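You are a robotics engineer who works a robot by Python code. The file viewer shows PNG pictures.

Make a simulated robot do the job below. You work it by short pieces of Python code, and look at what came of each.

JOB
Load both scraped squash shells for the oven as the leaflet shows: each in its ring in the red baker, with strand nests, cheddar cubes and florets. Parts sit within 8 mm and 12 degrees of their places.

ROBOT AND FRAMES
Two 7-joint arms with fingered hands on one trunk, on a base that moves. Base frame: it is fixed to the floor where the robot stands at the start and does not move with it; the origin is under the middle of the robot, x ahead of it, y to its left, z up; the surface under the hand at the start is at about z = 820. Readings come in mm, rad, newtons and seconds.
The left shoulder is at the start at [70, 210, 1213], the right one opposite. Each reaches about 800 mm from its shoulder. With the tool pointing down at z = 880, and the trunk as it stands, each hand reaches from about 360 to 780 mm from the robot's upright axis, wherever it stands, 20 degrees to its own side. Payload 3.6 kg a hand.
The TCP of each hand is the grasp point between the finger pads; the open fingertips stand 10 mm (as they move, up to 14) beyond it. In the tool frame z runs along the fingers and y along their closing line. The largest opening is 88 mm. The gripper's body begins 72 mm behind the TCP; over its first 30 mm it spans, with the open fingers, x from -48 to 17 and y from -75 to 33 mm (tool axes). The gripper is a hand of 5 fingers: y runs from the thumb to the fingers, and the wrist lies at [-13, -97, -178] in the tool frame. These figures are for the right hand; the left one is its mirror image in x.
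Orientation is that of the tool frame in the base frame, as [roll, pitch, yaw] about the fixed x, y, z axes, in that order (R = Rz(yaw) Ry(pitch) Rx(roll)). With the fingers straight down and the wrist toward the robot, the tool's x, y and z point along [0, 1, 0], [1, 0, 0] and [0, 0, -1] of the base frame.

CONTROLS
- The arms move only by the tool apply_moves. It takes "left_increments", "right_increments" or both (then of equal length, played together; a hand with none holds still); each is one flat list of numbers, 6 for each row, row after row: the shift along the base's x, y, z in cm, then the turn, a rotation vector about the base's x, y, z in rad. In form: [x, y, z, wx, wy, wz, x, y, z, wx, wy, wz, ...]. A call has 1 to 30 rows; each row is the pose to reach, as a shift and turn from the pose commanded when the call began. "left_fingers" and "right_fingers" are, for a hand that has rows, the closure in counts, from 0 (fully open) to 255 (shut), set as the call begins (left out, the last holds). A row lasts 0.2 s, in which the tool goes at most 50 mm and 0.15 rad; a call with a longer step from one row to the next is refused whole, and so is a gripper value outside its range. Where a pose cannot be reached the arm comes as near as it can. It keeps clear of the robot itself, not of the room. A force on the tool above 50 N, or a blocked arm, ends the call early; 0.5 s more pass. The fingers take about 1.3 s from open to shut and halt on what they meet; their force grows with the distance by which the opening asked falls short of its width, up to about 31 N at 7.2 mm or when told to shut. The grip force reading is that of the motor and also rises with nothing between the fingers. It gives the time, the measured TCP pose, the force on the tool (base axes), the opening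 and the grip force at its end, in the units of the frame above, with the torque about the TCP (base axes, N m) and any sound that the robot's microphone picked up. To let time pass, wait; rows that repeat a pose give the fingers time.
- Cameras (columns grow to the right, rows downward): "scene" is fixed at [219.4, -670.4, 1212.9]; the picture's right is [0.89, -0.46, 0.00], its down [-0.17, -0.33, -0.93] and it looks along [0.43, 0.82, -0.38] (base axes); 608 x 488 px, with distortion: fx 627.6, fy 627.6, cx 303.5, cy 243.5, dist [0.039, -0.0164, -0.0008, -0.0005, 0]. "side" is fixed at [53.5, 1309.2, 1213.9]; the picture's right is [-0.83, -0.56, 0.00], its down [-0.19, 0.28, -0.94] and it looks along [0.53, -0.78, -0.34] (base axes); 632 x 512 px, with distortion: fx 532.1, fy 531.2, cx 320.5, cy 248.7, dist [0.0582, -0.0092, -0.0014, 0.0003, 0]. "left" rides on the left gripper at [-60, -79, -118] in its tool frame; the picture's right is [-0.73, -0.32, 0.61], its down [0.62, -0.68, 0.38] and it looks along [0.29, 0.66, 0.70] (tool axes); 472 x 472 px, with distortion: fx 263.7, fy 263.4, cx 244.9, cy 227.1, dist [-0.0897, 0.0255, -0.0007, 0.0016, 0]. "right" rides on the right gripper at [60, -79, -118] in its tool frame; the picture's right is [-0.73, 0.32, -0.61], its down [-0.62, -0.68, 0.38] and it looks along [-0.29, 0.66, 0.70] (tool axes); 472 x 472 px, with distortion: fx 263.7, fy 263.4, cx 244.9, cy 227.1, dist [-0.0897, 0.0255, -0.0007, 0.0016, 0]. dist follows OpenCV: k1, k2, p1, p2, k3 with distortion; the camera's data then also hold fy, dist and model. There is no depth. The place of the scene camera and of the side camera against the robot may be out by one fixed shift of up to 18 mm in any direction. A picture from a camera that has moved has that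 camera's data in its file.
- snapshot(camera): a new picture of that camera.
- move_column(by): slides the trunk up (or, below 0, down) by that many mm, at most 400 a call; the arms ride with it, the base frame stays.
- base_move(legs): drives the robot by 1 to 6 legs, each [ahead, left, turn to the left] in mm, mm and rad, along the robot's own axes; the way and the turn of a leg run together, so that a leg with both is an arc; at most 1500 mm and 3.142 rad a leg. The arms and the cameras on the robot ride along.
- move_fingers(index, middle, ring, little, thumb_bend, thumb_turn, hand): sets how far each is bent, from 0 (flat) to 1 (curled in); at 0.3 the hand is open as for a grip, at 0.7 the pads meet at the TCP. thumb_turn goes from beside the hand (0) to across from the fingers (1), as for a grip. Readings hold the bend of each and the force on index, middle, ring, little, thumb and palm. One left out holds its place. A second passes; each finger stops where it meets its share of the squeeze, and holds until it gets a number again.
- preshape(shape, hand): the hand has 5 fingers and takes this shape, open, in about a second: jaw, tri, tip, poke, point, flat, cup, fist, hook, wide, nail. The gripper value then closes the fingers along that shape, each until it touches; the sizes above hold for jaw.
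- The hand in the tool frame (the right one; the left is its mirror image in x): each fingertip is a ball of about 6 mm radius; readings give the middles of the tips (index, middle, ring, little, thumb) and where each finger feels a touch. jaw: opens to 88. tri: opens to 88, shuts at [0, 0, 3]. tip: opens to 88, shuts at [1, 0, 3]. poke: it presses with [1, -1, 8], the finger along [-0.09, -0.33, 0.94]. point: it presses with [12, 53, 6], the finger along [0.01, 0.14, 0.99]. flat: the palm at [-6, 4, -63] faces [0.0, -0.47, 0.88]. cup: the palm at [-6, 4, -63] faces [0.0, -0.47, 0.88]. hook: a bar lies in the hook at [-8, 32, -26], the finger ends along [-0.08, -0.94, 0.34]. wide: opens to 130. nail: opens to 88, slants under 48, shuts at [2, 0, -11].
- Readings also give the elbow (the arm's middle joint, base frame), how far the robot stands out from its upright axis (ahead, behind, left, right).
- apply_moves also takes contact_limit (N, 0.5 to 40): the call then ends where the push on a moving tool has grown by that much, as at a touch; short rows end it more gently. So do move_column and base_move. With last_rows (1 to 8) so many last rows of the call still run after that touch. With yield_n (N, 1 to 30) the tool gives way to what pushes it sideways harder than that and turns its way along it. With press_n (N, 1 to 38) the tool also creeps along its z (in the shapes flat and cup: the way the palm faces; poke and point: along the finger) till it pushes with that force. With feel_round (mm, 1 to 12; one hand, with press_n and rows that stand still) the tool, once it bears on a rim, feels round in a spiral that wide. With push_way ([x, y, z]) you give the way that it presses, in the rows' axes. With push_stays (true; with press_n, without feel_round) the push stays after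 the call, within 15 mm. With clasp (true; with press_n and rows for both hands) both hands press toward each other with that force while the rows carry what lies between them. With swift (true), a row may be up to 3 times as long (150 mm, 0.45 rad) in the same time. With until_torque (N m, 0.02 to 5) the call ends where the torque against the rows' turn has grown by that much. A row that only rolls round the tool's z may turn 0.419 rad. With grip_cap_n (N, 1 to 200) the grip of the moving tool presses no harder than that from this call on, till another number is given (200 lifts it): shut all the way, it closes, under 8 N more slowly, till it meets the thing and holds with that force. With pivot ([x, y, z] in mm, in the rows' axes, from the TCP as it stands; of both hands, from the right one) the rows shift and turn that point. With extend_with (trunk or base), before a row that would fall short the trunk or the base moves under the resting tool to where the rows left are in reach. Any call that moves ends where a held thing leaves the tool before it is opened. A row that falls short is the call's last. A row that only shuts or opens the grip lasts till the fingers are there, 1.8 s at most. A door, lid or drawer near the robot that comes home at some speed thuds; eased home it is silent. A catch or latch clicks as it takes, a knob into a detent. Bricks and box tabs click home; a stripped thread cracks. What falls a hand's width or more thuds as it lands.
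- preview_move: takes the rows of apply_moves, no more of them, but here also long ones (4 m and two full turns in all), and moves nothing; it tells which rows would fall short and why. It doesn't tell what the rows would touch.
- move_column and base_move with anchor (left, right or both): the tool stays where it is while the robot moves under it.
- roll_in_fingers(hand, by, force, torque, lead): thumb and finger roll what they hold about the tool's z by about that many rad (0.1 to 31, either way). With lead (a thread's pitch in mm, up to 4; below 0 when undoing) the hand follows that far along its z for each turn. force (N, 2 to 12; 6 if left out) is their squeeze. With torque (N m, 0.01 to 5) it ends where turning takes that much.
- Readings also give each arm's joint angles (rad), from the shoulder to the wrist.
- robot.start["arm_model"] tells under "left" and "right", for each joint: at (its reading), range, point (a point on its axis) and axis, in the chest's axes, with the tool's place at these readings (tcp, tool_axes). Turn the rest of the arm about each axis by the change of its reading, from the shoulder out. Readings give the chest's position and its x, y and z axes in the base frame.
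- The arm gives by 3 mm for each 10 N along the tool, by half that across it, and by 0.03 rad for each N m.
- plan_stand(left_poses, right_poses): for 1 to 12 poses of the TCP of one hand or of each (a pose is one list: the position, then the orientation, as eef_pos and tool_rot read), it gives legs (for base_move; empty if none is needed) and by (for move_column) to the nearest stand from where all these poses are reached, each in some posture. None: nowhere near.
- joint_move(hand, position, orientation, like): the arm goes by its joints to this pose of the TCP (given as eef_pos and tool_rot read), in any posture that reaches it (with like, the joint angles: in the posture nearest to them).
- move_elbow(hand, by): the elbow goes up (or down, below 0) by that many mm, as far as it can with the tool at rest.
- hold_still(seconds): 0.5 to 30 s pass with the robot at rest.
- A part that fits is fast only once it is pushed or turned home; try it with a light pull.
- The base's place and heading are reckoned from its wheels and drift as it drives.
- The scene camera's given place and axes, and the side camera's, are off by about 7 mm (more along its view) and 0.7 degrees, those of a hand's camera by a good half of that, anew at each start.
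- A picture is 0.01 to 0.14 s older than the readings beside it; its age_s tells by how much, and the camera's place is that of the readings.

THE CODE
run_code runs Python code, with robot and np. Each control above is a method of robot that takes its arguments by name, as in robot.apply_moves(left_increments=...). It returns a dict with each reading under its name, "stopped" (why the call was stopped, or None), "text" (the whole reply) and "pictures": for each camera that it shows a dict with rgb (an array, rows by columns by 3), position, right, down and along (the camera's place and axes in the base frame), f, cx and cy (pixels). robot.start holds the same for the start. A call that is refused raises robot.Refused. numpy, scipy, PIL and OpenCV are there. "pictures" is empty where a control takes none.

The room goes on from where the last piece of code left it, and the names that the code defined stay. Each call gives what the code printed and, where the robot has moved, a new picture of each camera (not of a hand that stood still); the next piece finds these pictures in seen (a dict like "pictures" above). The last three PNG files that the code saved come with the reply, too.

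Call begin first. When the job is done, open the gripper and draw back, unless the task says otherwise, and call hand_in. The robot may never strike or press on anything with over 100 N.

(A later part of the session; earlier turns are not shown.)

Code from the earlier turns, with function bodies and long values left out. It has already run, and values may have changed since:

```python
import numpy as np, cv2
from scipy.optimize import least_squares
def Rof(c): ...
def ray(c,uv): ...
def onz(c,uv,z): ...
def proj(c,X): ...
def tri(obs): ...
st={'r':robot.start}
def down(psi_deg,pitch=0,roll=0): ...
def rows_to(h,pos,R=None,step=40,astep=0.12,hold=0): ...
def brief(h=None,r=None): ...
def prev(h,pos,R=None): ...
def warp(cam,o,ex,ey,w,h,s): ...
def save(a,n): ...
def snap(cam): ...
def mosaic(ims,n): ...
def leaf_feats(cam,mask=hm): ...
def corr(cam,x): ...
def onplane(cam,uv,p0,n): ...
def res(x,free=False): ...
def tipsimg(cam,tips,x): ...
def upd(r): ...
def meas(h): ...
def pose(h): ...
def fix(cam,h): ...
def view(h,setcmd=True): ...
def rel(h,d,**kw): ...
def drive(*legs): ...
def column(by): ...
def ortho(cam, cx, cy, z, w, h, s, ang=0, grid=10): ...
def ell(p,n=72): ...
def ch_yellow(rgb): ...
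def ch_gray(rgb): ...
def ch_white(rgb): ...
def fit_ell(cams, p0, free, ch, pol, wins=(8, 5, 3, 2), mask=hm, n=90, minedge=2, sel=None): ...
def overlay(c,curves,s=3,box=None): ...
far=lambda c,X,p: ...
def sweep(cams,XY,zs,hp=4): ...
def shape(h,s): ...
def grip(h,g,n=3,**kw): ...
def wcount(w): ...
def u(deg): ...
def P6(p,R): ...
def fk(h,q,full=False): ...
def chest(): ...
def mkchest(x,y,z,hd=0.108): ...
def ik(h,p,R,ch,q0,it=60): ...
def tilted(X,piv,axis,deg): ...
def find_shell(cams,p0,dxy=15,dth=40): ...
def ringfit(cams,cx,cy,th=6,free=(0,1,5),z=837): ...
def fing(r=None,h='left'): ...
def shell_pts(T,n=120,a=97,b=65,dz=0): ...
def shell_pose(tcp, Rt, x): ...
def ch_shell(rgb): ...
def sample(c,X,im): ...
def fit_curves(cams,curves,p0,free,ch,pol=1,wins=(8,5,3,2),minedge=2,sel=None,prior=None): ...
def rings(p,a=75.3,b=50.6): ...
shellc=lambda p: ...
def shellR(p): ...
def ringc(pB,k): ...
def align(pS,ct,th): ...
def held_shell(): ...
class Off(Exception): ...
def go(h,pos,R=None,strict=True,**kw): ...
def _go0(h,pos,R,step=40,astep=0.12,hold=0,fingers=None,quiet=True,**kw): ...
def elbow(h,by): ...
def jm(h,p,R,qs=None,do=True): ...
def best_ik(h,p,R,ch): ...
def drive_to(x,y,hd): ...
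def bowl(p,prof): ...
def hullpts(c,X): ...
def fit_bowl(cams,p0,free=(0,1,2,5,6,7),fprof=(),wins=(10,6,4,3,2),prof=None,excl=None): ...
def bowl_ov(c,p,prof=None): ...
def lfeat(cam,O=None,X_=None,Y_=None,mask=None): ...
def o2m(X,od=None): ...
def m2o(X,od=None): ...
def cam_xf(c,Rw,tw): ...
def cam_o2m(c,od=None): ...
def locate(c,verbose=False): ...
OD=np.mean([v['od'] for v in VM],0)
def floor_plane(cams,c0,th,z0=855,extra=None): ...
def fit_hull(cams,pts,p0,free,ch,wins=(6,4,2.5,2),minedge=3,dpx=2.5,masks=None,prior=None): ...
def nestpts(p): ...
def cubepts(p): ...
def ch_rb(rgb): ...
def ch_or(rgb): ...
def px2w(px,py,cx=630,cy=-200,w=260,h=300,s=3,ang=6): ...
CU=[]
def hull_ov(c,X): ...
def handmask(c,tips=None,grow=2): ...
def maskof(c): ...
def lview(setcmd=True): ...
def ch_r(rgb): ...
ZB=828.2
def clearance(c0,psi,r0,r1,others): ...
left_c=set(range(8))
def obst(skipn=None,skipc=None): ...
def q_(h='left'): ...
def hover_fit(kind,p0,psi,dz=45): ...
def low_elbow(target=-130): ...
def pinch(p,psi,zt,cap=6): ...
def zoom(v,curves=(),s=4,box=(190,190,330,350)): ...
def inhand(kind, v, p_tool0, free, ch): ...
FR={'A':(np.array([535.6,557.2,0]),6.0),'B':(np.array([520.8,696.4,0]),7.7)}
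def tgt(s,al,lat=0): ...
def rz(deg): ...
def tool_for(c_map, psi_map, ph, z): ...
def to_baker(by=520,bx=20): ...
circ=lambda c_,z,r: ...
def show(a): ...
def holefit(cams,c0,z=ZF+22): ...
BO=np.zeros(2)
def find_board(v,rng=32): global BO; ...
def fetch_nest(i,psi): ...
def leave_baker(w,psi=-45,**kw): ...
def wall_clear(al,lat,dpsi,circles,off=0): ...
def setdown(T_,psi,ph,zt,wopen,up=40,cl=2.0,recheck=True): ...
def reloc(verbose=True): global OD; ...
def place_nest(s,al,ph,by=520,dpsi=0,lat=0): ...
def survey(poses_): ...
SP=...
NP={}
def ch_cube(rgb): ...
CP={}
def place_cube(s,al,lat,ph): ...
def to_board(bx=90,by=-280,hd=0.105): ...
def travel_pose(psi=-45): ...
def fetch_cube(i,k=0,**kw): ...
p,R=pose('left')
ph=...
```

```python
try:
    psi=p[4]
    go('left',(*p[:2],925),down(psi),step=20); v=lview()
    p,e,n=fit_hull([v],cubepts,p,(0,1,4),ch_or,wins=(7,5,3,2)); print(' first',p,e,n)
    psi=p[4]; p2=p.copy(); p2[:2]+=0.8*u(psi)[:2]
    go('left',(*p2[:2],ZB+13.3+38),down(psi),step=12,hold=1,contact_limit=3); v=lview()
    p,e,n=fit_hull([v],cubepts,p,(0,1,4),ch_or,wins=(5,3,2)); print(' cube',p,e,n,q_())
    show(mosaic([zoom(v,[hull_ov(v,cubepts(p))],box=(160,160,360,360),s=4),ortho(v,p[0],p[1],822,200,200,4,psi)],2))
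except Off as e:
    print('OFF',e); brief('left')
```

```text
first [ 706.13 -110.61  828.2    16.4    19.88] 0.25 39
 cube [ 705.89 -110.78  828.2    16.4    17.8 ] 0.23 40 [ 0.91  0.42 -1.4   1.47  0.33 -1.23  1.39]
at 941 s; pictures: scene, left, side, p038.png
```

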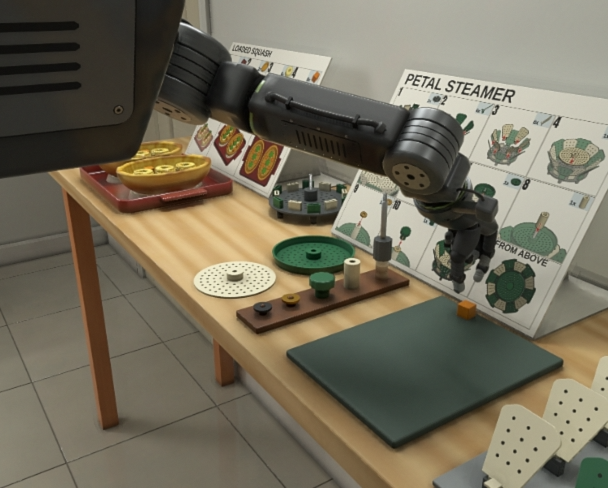

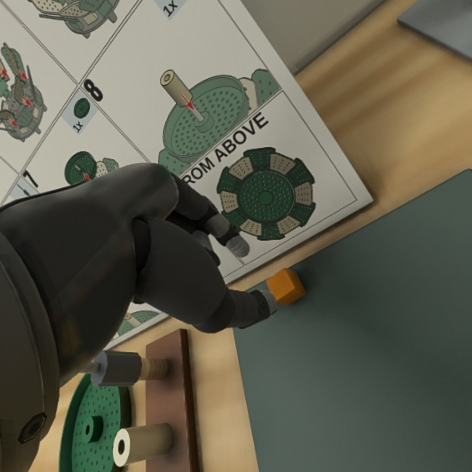

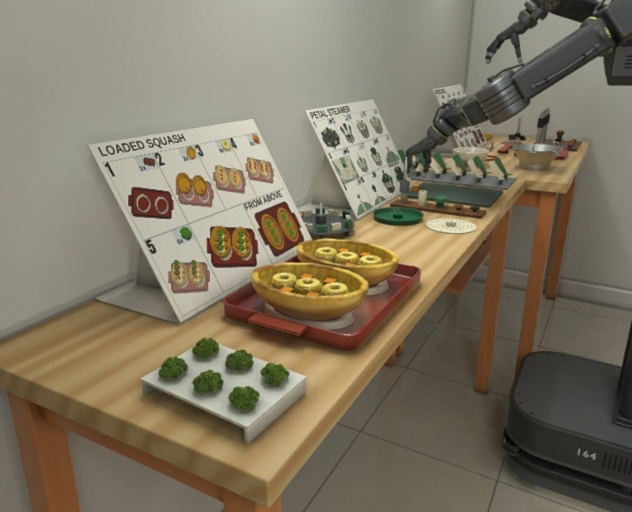

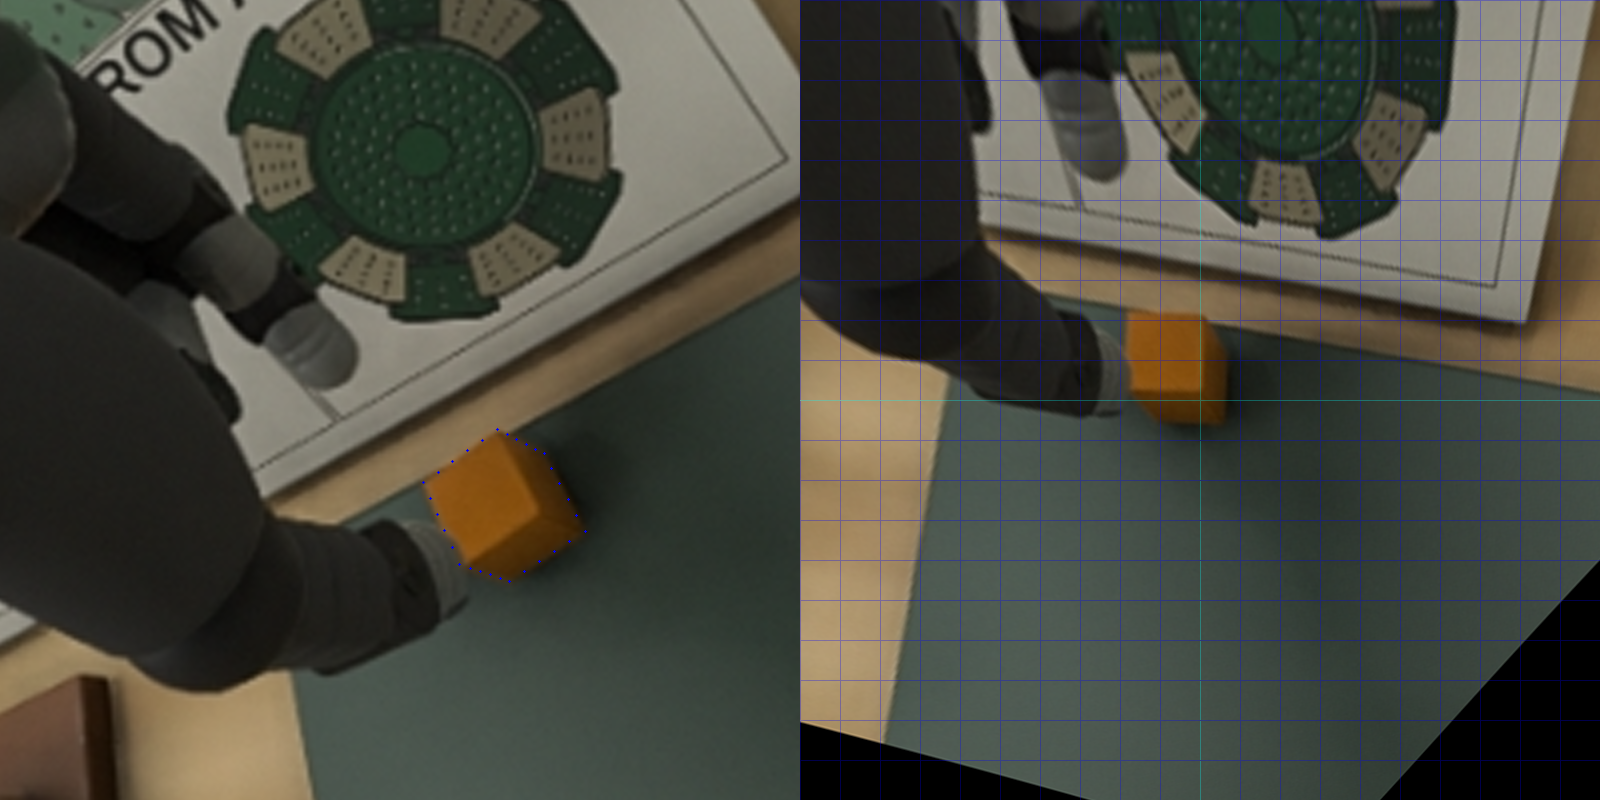

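```python
try:
    psi=p[4]; p2=p.copy(); p2[:2]+=0.8*u(psi)[:2]+0.6*u(psi+90)[:2]
    v0,v1,v2=pinch(p2,psi,ZB+13.3,cap=4)
    w=st['r']['left_gripper_width']
    ph,e,n,c=inhand('cube',v2,[-.5,-.3,-13.3,16.4,0,0,0],(0,1,4),ch_or); print(' in hand',ph,e,n)
    show(mosaic([zoom(v0,[hull_ov(v0,cubepts(p))],box=(190,210,310,330),s=5),zoom(c,[hull_ov(c,cubepts(ph))],box=(190,210,310,330),s=5)],2))
    left_c.discard(0); go('left',(*p[:2],965),step=25,strict=False)
    go('left',(p[0]-30,p[1]-10,1000),step=25,strict=False); brief('left')
except Off as e:
    print('OFF',e); brief('left')
```

```text
w 13.9 F [4.1, 0.1, 0.0, 0.1, 4.0, 0.0] tips [-0.7, 12.7, 3.6] [-0.9, -12.5, 2.1]
w 13.7 F [3.8, 0.0, 0.0, 0.0, 3.8, 0.0] tips [-1.6, 11.8, 3.3] [-1.5, -13.3, 2.2]
 in hand [  0.09  -0.33 -13.3   16.4    3.34   0.     0.  ] 0.45 23
left pos [678.3, -122.7, 1000.9] rot [3.141, -0.002, 1.888] F [0.0, 1.0, 0.0] w 13.6 gf 4.3 ff [3.7, 0.1, 0.0, 0.0, 3.7, 0.0] q [ 1.27  0.54 -1.6   1.83  0.62 -1.42  1.55]
at 951 s; pictures: scene, left, side, p039.png
```

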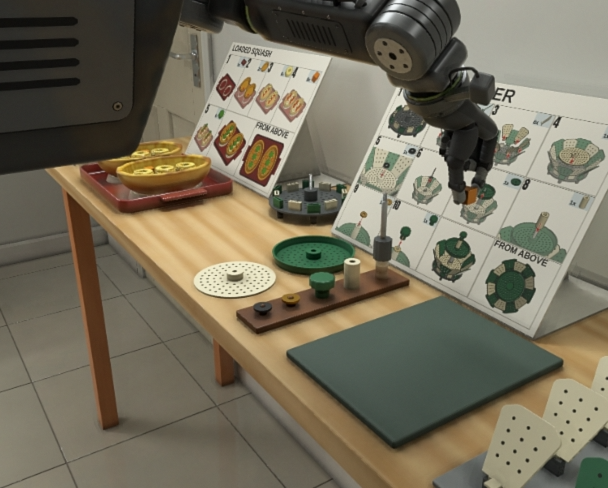

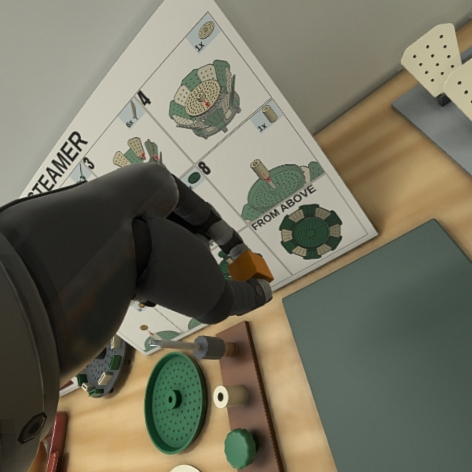

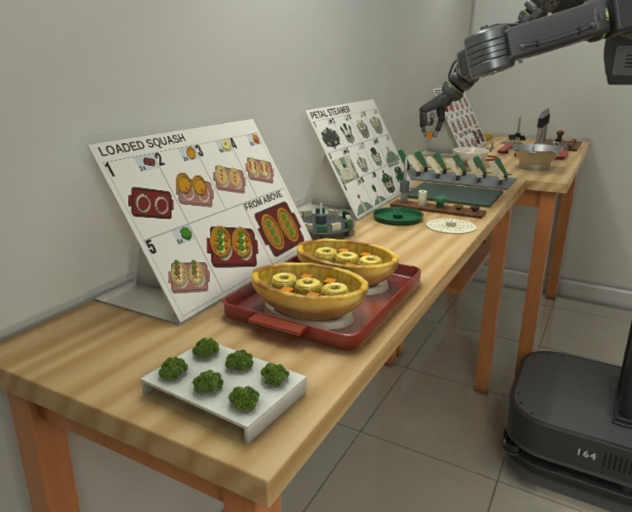

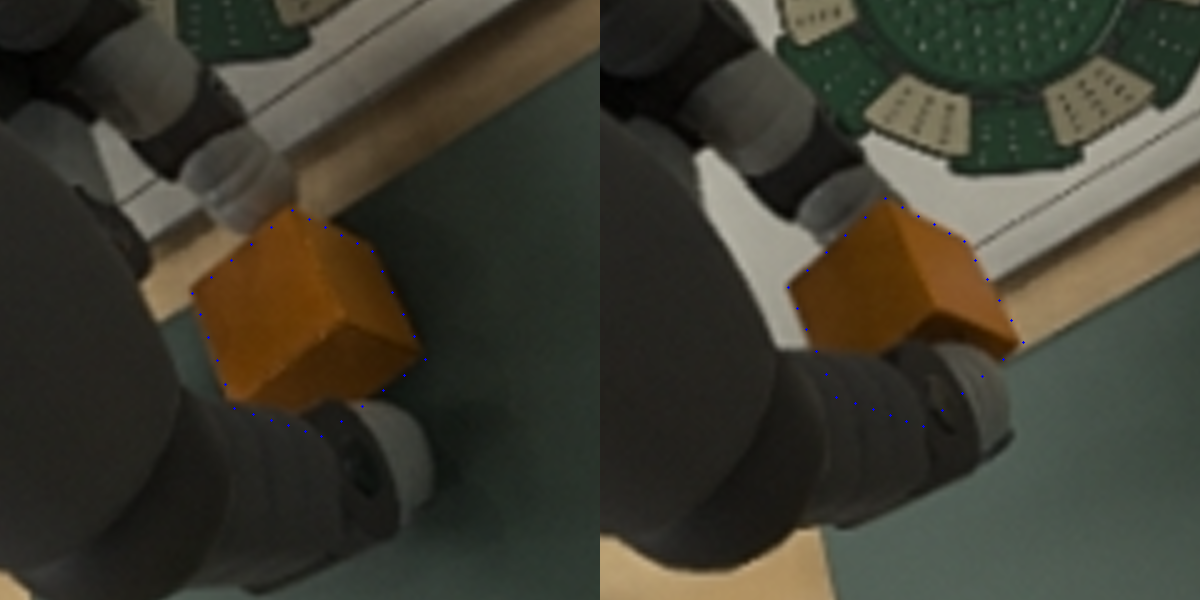

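```python
try:
    ims=place_cube('A',22.2,30.0,ph)
    show(mosaic(ims,3))
except Off as e:
    print('OFF',e); brief('left')
```

```text
base [-29.0, 373.1, 0.163] None
n 366 rms 0.18 od [ 66.66 -29.91] -3.8 dz -0.8 tilt [0.5 0.2]
n 809 rms 0.19 od [ 65.73 -30.22] -3.65 dz -1.0 tilt [0.5 0.7]
n 665 rms 0.21 od [ 67.27 -30.43] -3.68 dz 0.2 tilt [-1.3 -1.6]
[ 1.15  0.73 -1.7   1.68  0.52 -0.94  1.33] [192.8, 806.2, 1194.5]
 in hand now [ 0.51  0.43 -0.59] 0.25 22
  at +6: part off by [ 1.45 -0.72] z 7.5 n 486
  down at z 865.5 of 866.6 F [-0.1, -0.3, 1.6] [4.0, 0.0, 0.0, 0.1, 4.2, 0.0]
  open 22.4 [0.5, 0.0, 0.0, 0.0, 0.0, 0.0]
n 884 rms 0.18 od [ 66.76 -30.82] -3.74 dz 0.6 tilt [ 2.2 -0.9]
cube [553.25 588.79 853.3   16.3    5.4 ] err [-1.29 -0.56] -0.6 0.38 26
at 969 s; pictures: scene, right, left, side, p040.png
```

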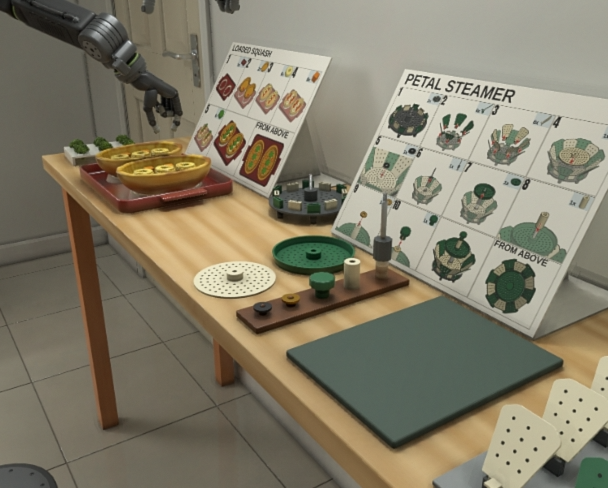

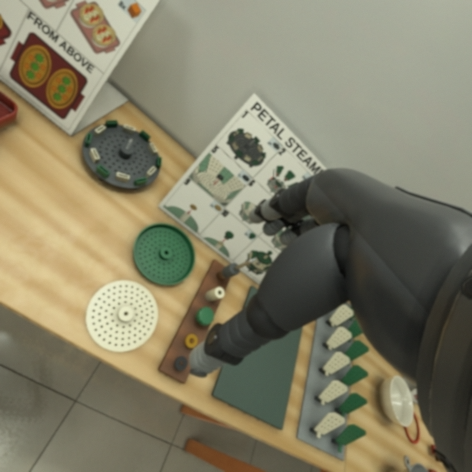

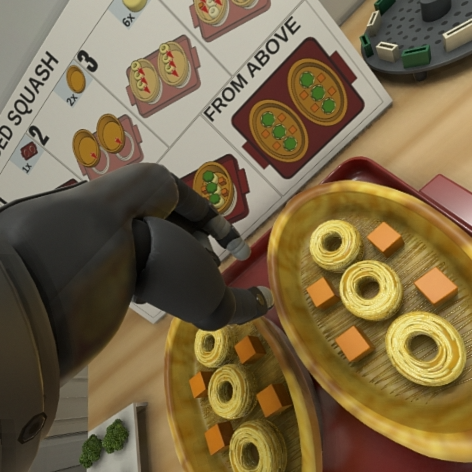

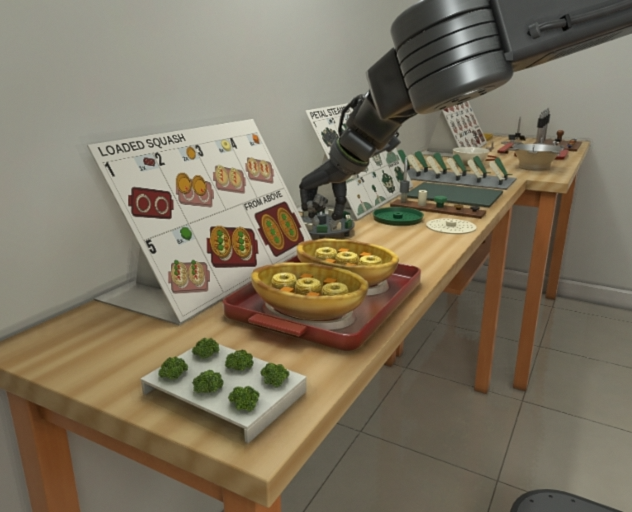

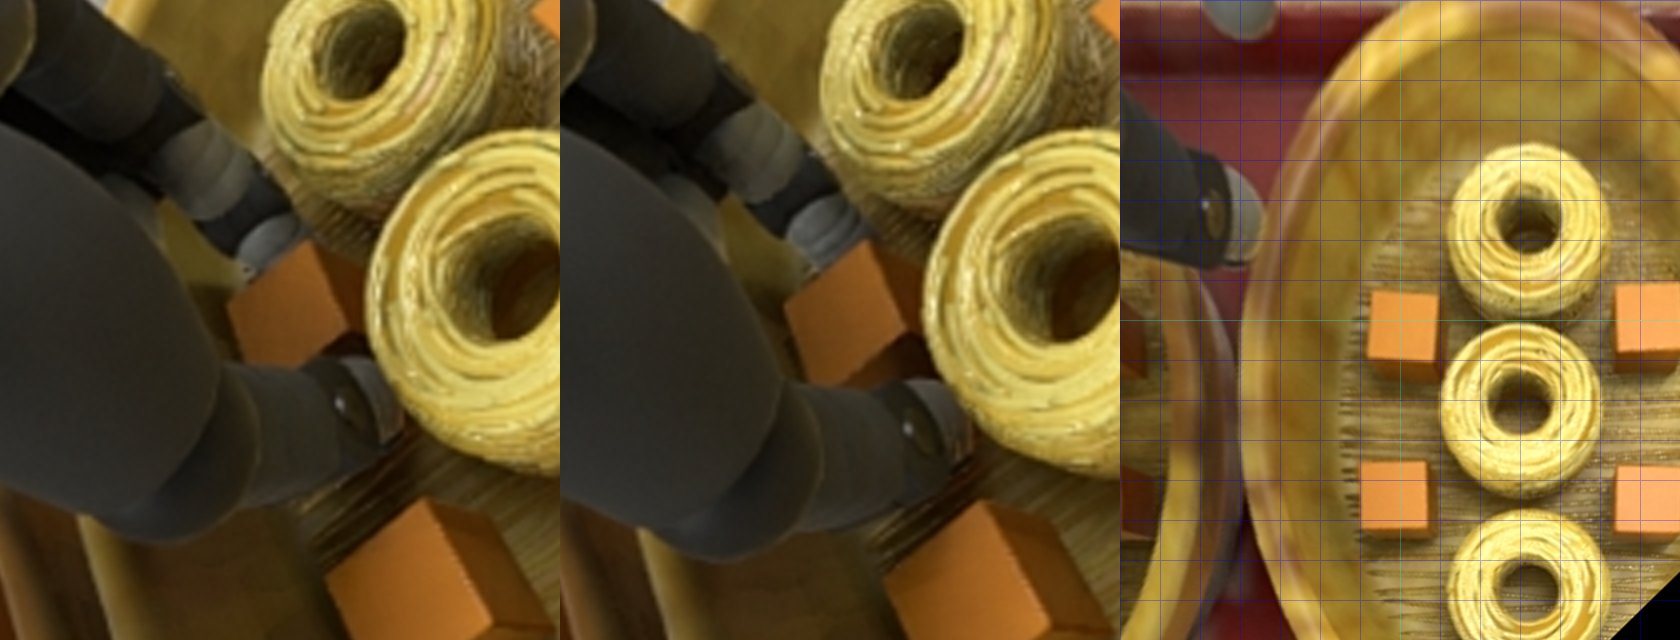

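```python
print(SP)
try:
    travel_pose(-20); low_elbow(); to_baker(490,10); reloc()
    VS=survey(SP)
    def report(VS,holes=True):
        for s in 'AB':
            c0,th=FR[s]
            if holes:
                for al in (-44.5,0,44.5):
                    o=holefit(VS,NP[s,al],874.5); p=o[0]; NP[s,al]=np.r_[p,874.5]; d=np.r_[p[:2],0]-np.r_[c0[:2],0]
                    print(s,'nest',al,np.round(p,1),'al/lat',round(d@u(th),1),round(d@u(th+90),1),o[1:])
            for k in [k for k in CP if k[0]==s]:
                p,e,n=fit_hull(VS,cubepts,CP[k],(0,1,4),ch_cube,wins=(4,3,2)); CP[k]=p; d=np.r_[p[:2],0]-np.r_[c0[:2],0]
                print(s,'cube',int(k[1]),int(k[2]),'al/lat',round(d@u(th),1),round(d@u(th+90),1),'yaw',round(p[4]-th,1),e,n)
    print([ (v['n'],v['rms']) for v in VS])
    report(VS)
except Off as e:
    print('OFF',e); brief('left')
```

```text
[((540, 740, 990), (-15, 0)), ((570, 700, 980), (10, 0)), ((560, 600, 980), (15, 0)), ((500, 600, 990), (-10, 0)), ((500, 660, 1000), (25, 0))]
elbow [144.5, 833.0, 1173.6] [ 0.91  0.87 -1.13  1.92  0.85 -1.05  0.51] None
base [-49.8, 487.5, 0.165] None
n 675 rms 0.17 od [ 66.75 -31.84] -3.61 dz 0.4 tilt [ 0.9 -0.3]
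[(964, 0.17986447090590663), (842, 0.19307955511925468), (936, 0.18575440083482359), (635, 0.17762163916786217), (818, 0.18818827800607124)]
A nest -44.5 [490.8 550.2   8.1] al/lat -45.2 -2.3 (0.28, 85)
A nest 0 [535.5 556.7   7.9] al/lat -0.1 -0.5 (0.25, 133)
A nest 44.5 [580.2 559.3   8.2] al/lat 44.6 -2.6 (0.27, 144)
A cube -1 1 al/lat -21.6 31.8 yaw 3.7 0.6 80
A cube -1 -1 al/lat -22.8 -32.8 yaw -1.7 0.46 28
A cube 1 -1 al/lat 23.2 -33.3 yaw -0.7 0.57 64
A cube 1 1 al/lat 20.9 28.4 yaw -5.5 0.46 96
B nest -44.5 [475.3 688.3   7.9] al/lat -46.2 -1.9 (0.27, 180)
B nest 0 [521.1 696.    7.9] al/lat 0.2 -0.4 (0.25, 180)
B nest 44.5 [565.9 702.3   8.2] al/lat 45.4 -0.2 (0.28, 108)
B cube -1 1 al/lat -22.7 30.3 yaw -1.7 0.57 146
B cube 1 1 al/lat 22.9 31.3 yaw 1.3 0.5 122
B cube -1 -1 al/lat -22.1 -31.1 yaw -0.7 0.55 119
B cube 1 -1 al/lat 20.9 -30.1 yaw -0.9 0.44 124
at 980 s; pictures: scene, right, left, side
```

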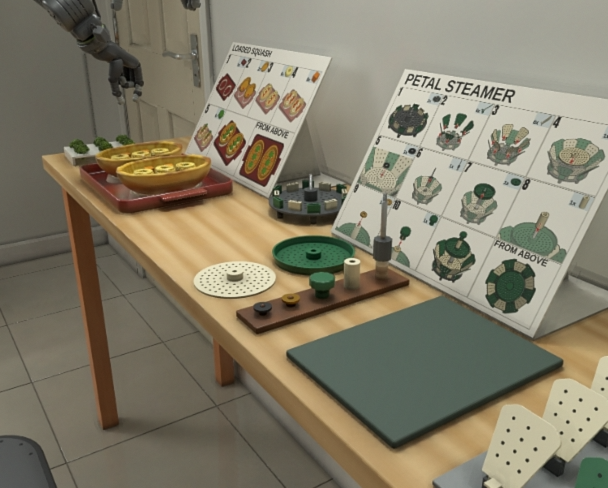

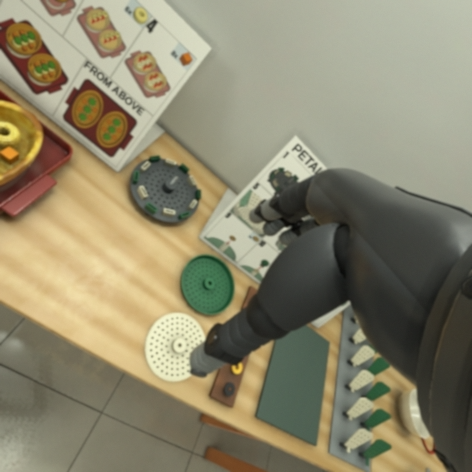

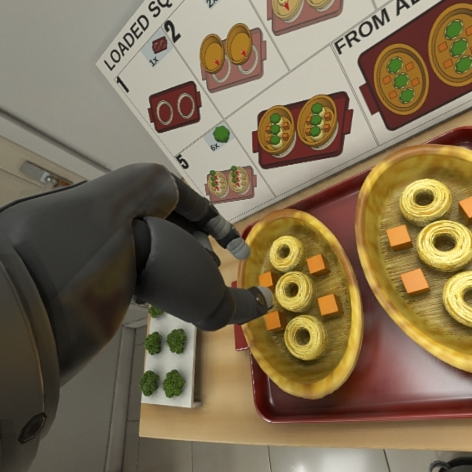

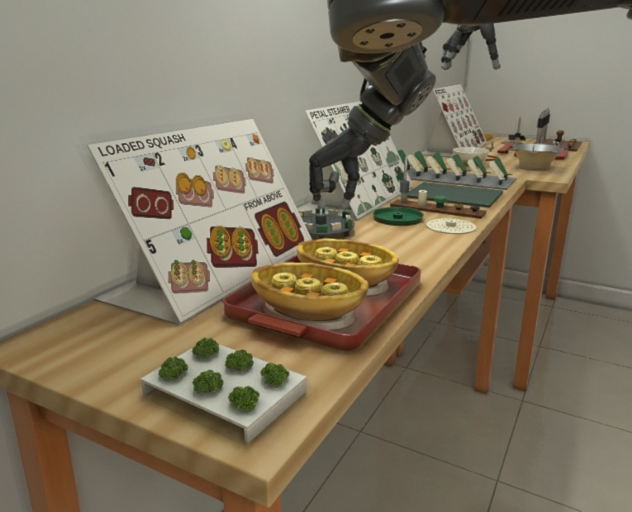

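```python
try:
    travel_pose(-20); to_baker(700,0); reloc()
    VF=survey([((470,900,1000),(-20,0)),((500,950,970),(-30,0)),((450,930,950),(-5,0)),((520,900,950),(-45,0)),((470,870,950),(15,0))])
    print([(v['n'],round(v['rms'],2)) for v in VF], q_())
    show(mosaic([v['rgb'] for v in VF]+[VF[0]['rgb']*0],3))
    show(mosaic([ortho(v,485,895,860,150,200,3.5,0) for v in VF]+[ortho(VF[0],485,895,840,150,200,3.5,0)],3))
except Off as e:
    print('OFF',e); brief('left')
```

```text
base [-71.1, 687.6, 0.169] None
n 636 rms 0.17 od [ 64.05 -32.61] -3.76 dz 0.2 tilt [0.5 0.5]
[(556, 0.17), (426, 0.17), (162, 0.19), (634, 0.17), (157, 0.23)] [ 1.3   0.72 -1.84  2.02  0.5  -1.32  1.74]
at 992 s; pictures: scene, right, left, side, p041.png, p042.png
```

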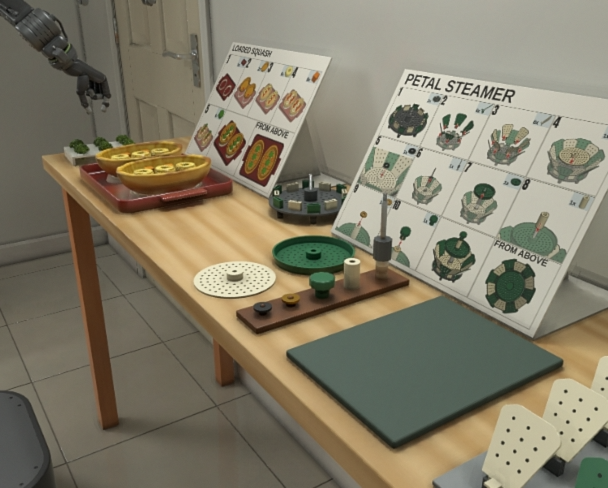

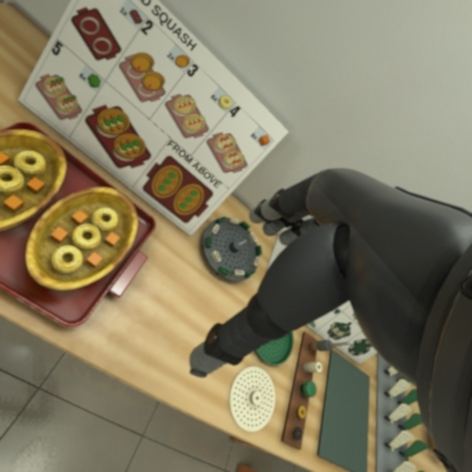

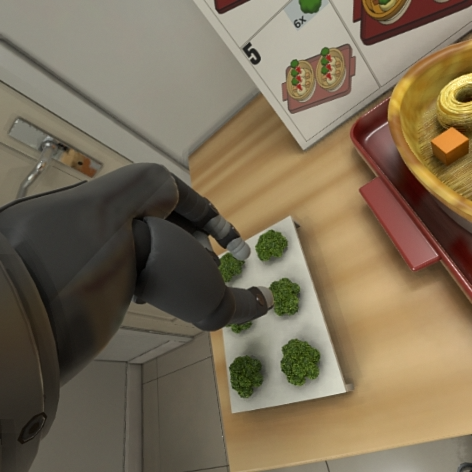

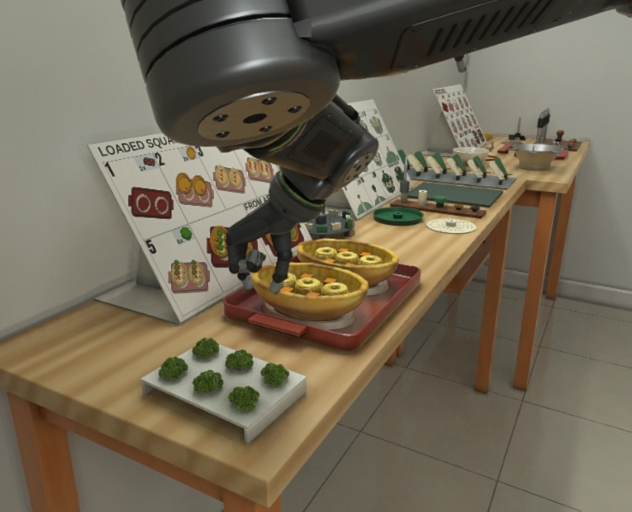

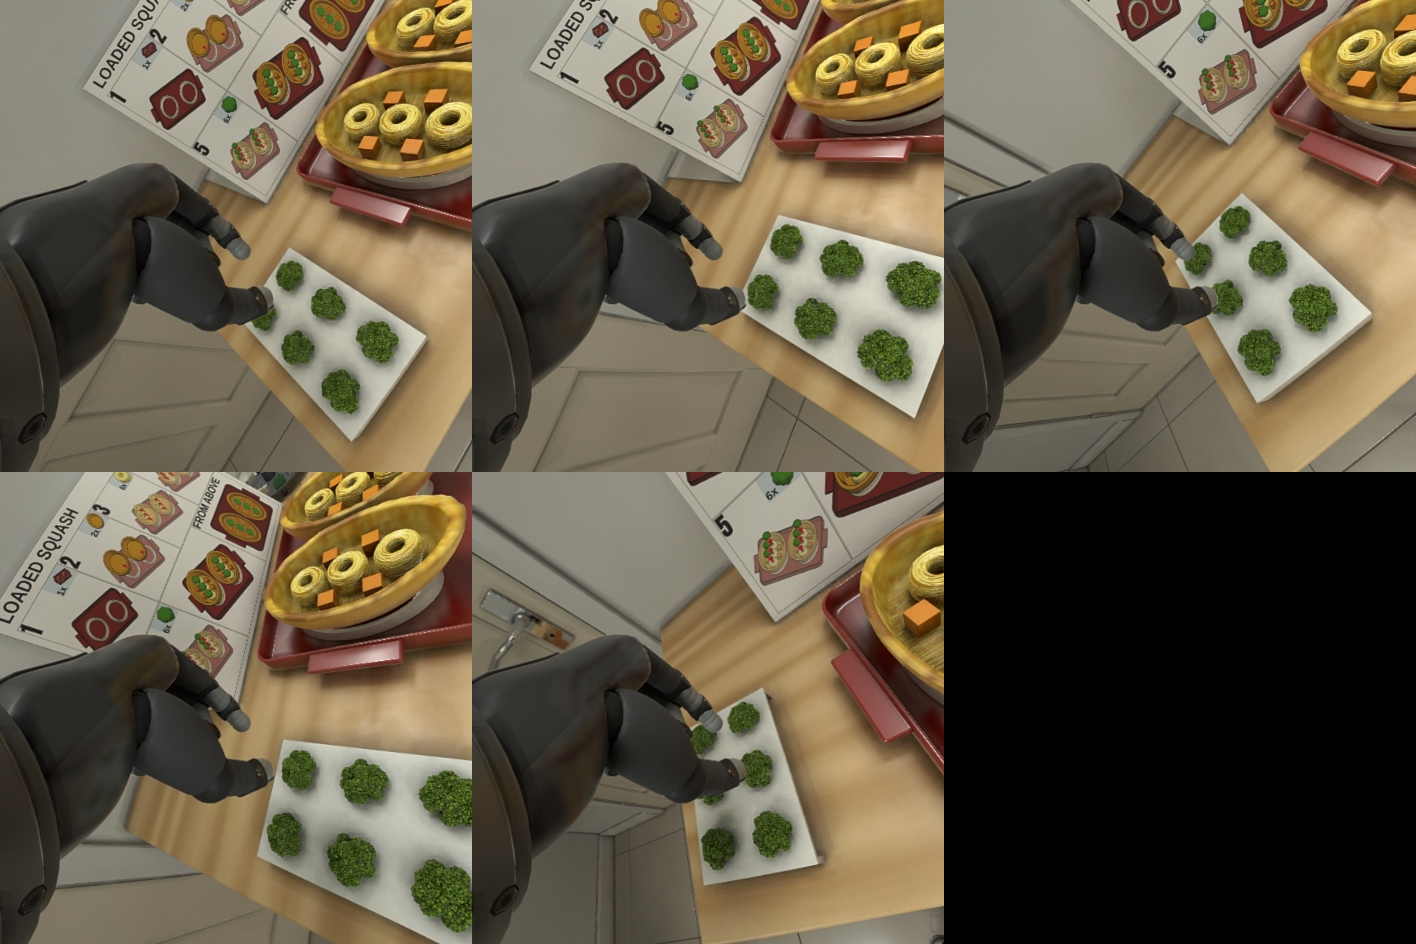

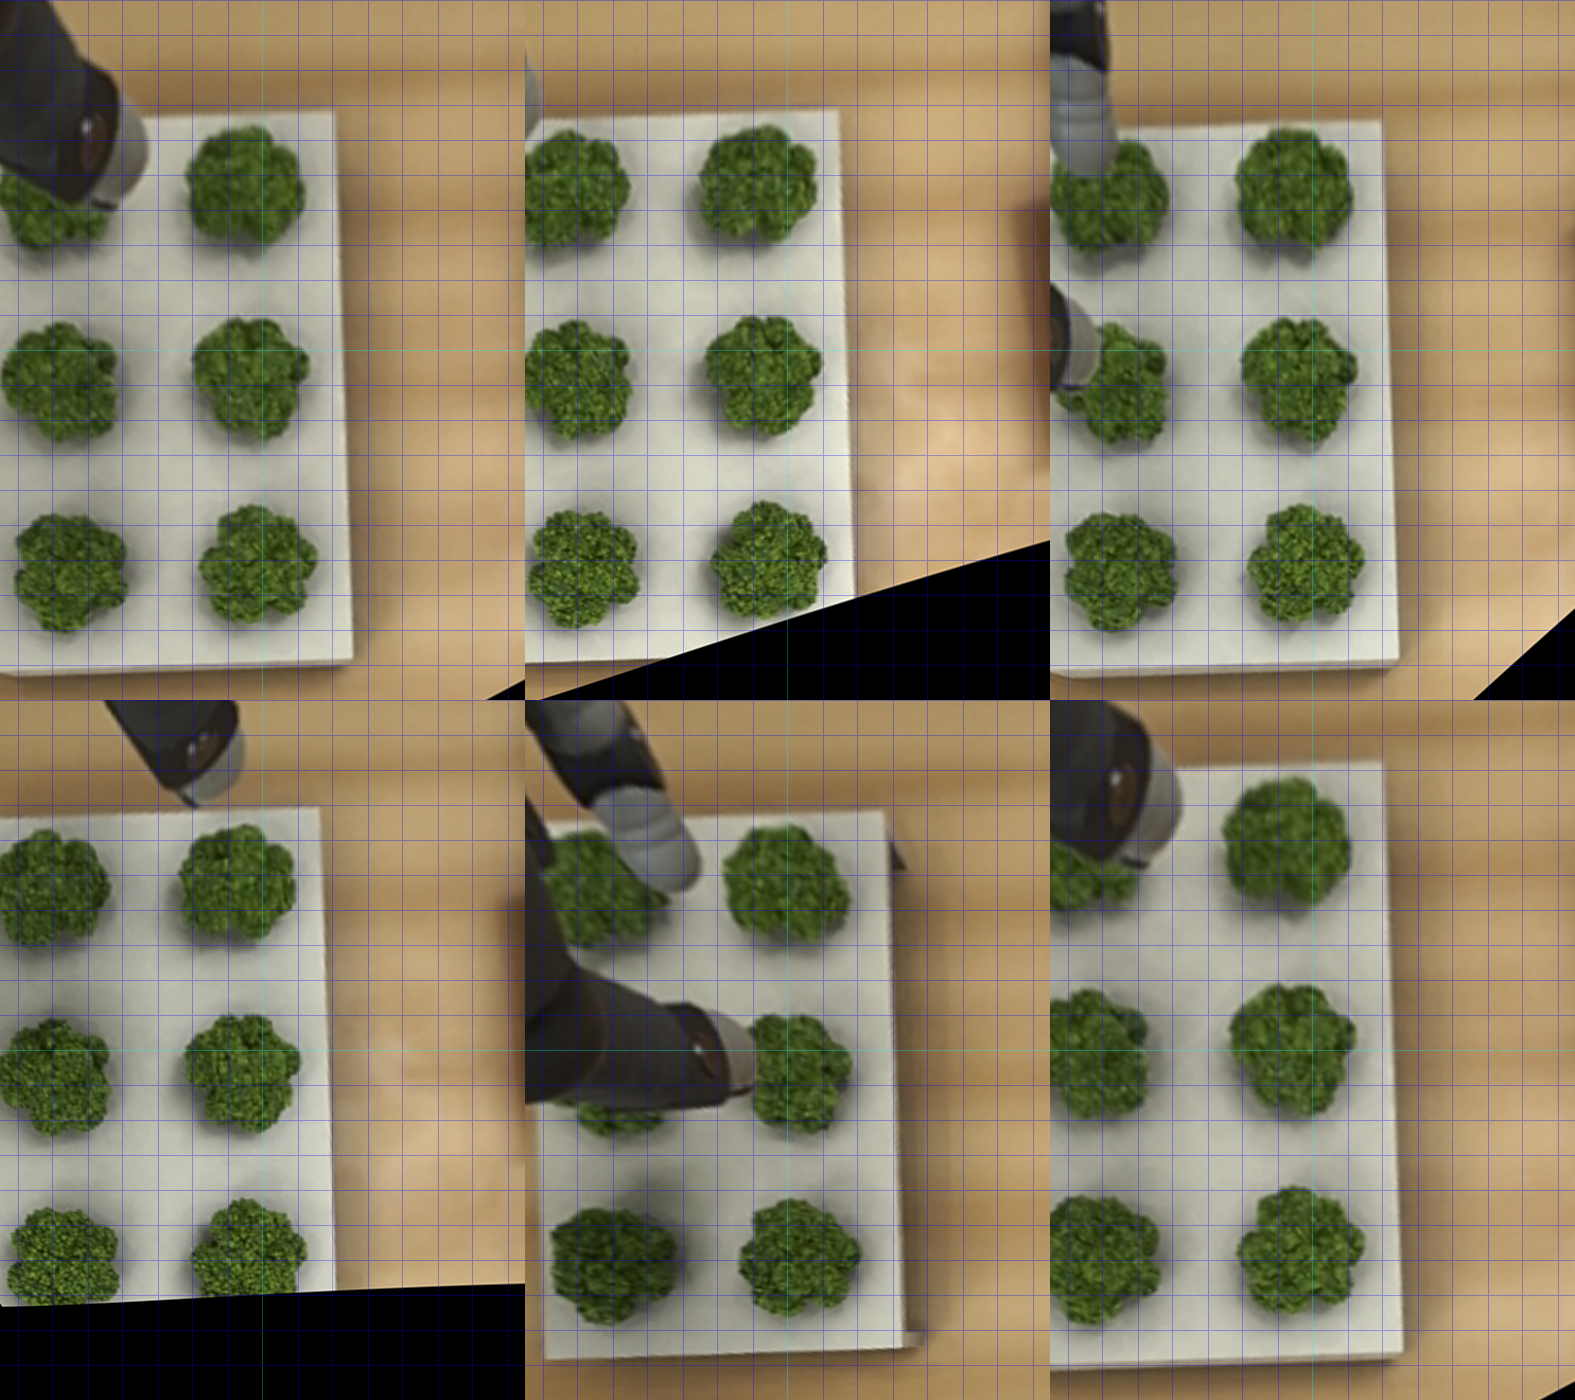

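```python
def ch_green(rgb):
    a=rgb.astype(float); return 255*(a[...,1]-0.5*a[...,0]-0.5*a[...,2])/(a.sum(-1)/3+25)*0.5
_th=np.linspace(0,2*np.pi,28,endpoint=False); _ph=np.radians([-80,-60,-40,-20,0,20,40,60,80])
_S=np.array([[np.cos(a)*np.cos(b),np.sin(a)*np.cos(b),np.sin(b)] for a in _th for b in _ph])
def headpts(p): return _S*[p[3],p[3],p[4]]+p[:3]
FL=[]
for c in [(531,900),(478,898),(424,896),(530,952),(476,952),(422,950)]:
    p,e,n=fit_hull(VF,headpts,[*c,853,16,10],(0,1,2,3,4),ch_green,wins=(8,6,4,3),minedge=2); FL.append(p); print(p,e,n)
# rack corners
def near(v,P,z):
    return proj(v,np.array([[*P,z]]))[0]
cs=[]
uvs={'farR':[(0,(289,248)),(1,(778-472,215)),(2,(1242-944,194)),(3,(283,740-472)),(4,(763-472,688-472))],'nearR':[(0,(426,338)),(2,(1371-944,313)),(4,(818-472,863-472))],'nearL':[(0,(351,438)),(1,(915-472,417)),(2,(1258-944,401)),(4,(704-472,885-472))]}
for k,L in uvs.items():
    def f(P): return np.concatenate([proj(VF[i],P[None])[0]-uv for i,uv in L])
    s=least_squares(f,[480,900,845.]); print(k,s.x,np.abs(s.fun).max())
sd=seen['side']['rgb']
show(mosaic([cv2.resize(sd[325:445,130:320],None,fx=6,fy=6,interpolation=cv2.INTER_CUBIC), cv2.resize(seen['left']['rgb'][0:120,265:365],None,fx=6,fy=6,interpolation=cv2.INTER_CUBIC)],2))
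show(mosaic([overlay(v,[hull_ov(v,headpts(p)) for p in FL],4)[4*200:4*440,4*220:4*470] for v in VF[:4]],2))
```

```text
[538.26 901.43 849.68  16.78   6.57] 0.54 193
[481.88 899.9  849.68  16.42  10.82] 0.95 223
[425.78 897.87 847.6   16.74  12.05] 1.11 266
[537.51 957.79 848.14  17.07   2.24] 0.72 148
[480.01 956.   849.48  16.65   9.81] 0.98 183
[424.06 953.94 848.13  16.94   9.11] 1.12 276
farR [568.39 875.38 837.36] 0.5860363275426153
nearR [399.4  870.29 835.88] 1.4894235189473761
nearL [395.58 980.22 840.22] 1.7172471722265072
at 992 s; pictures: p043.png, p044.png
```

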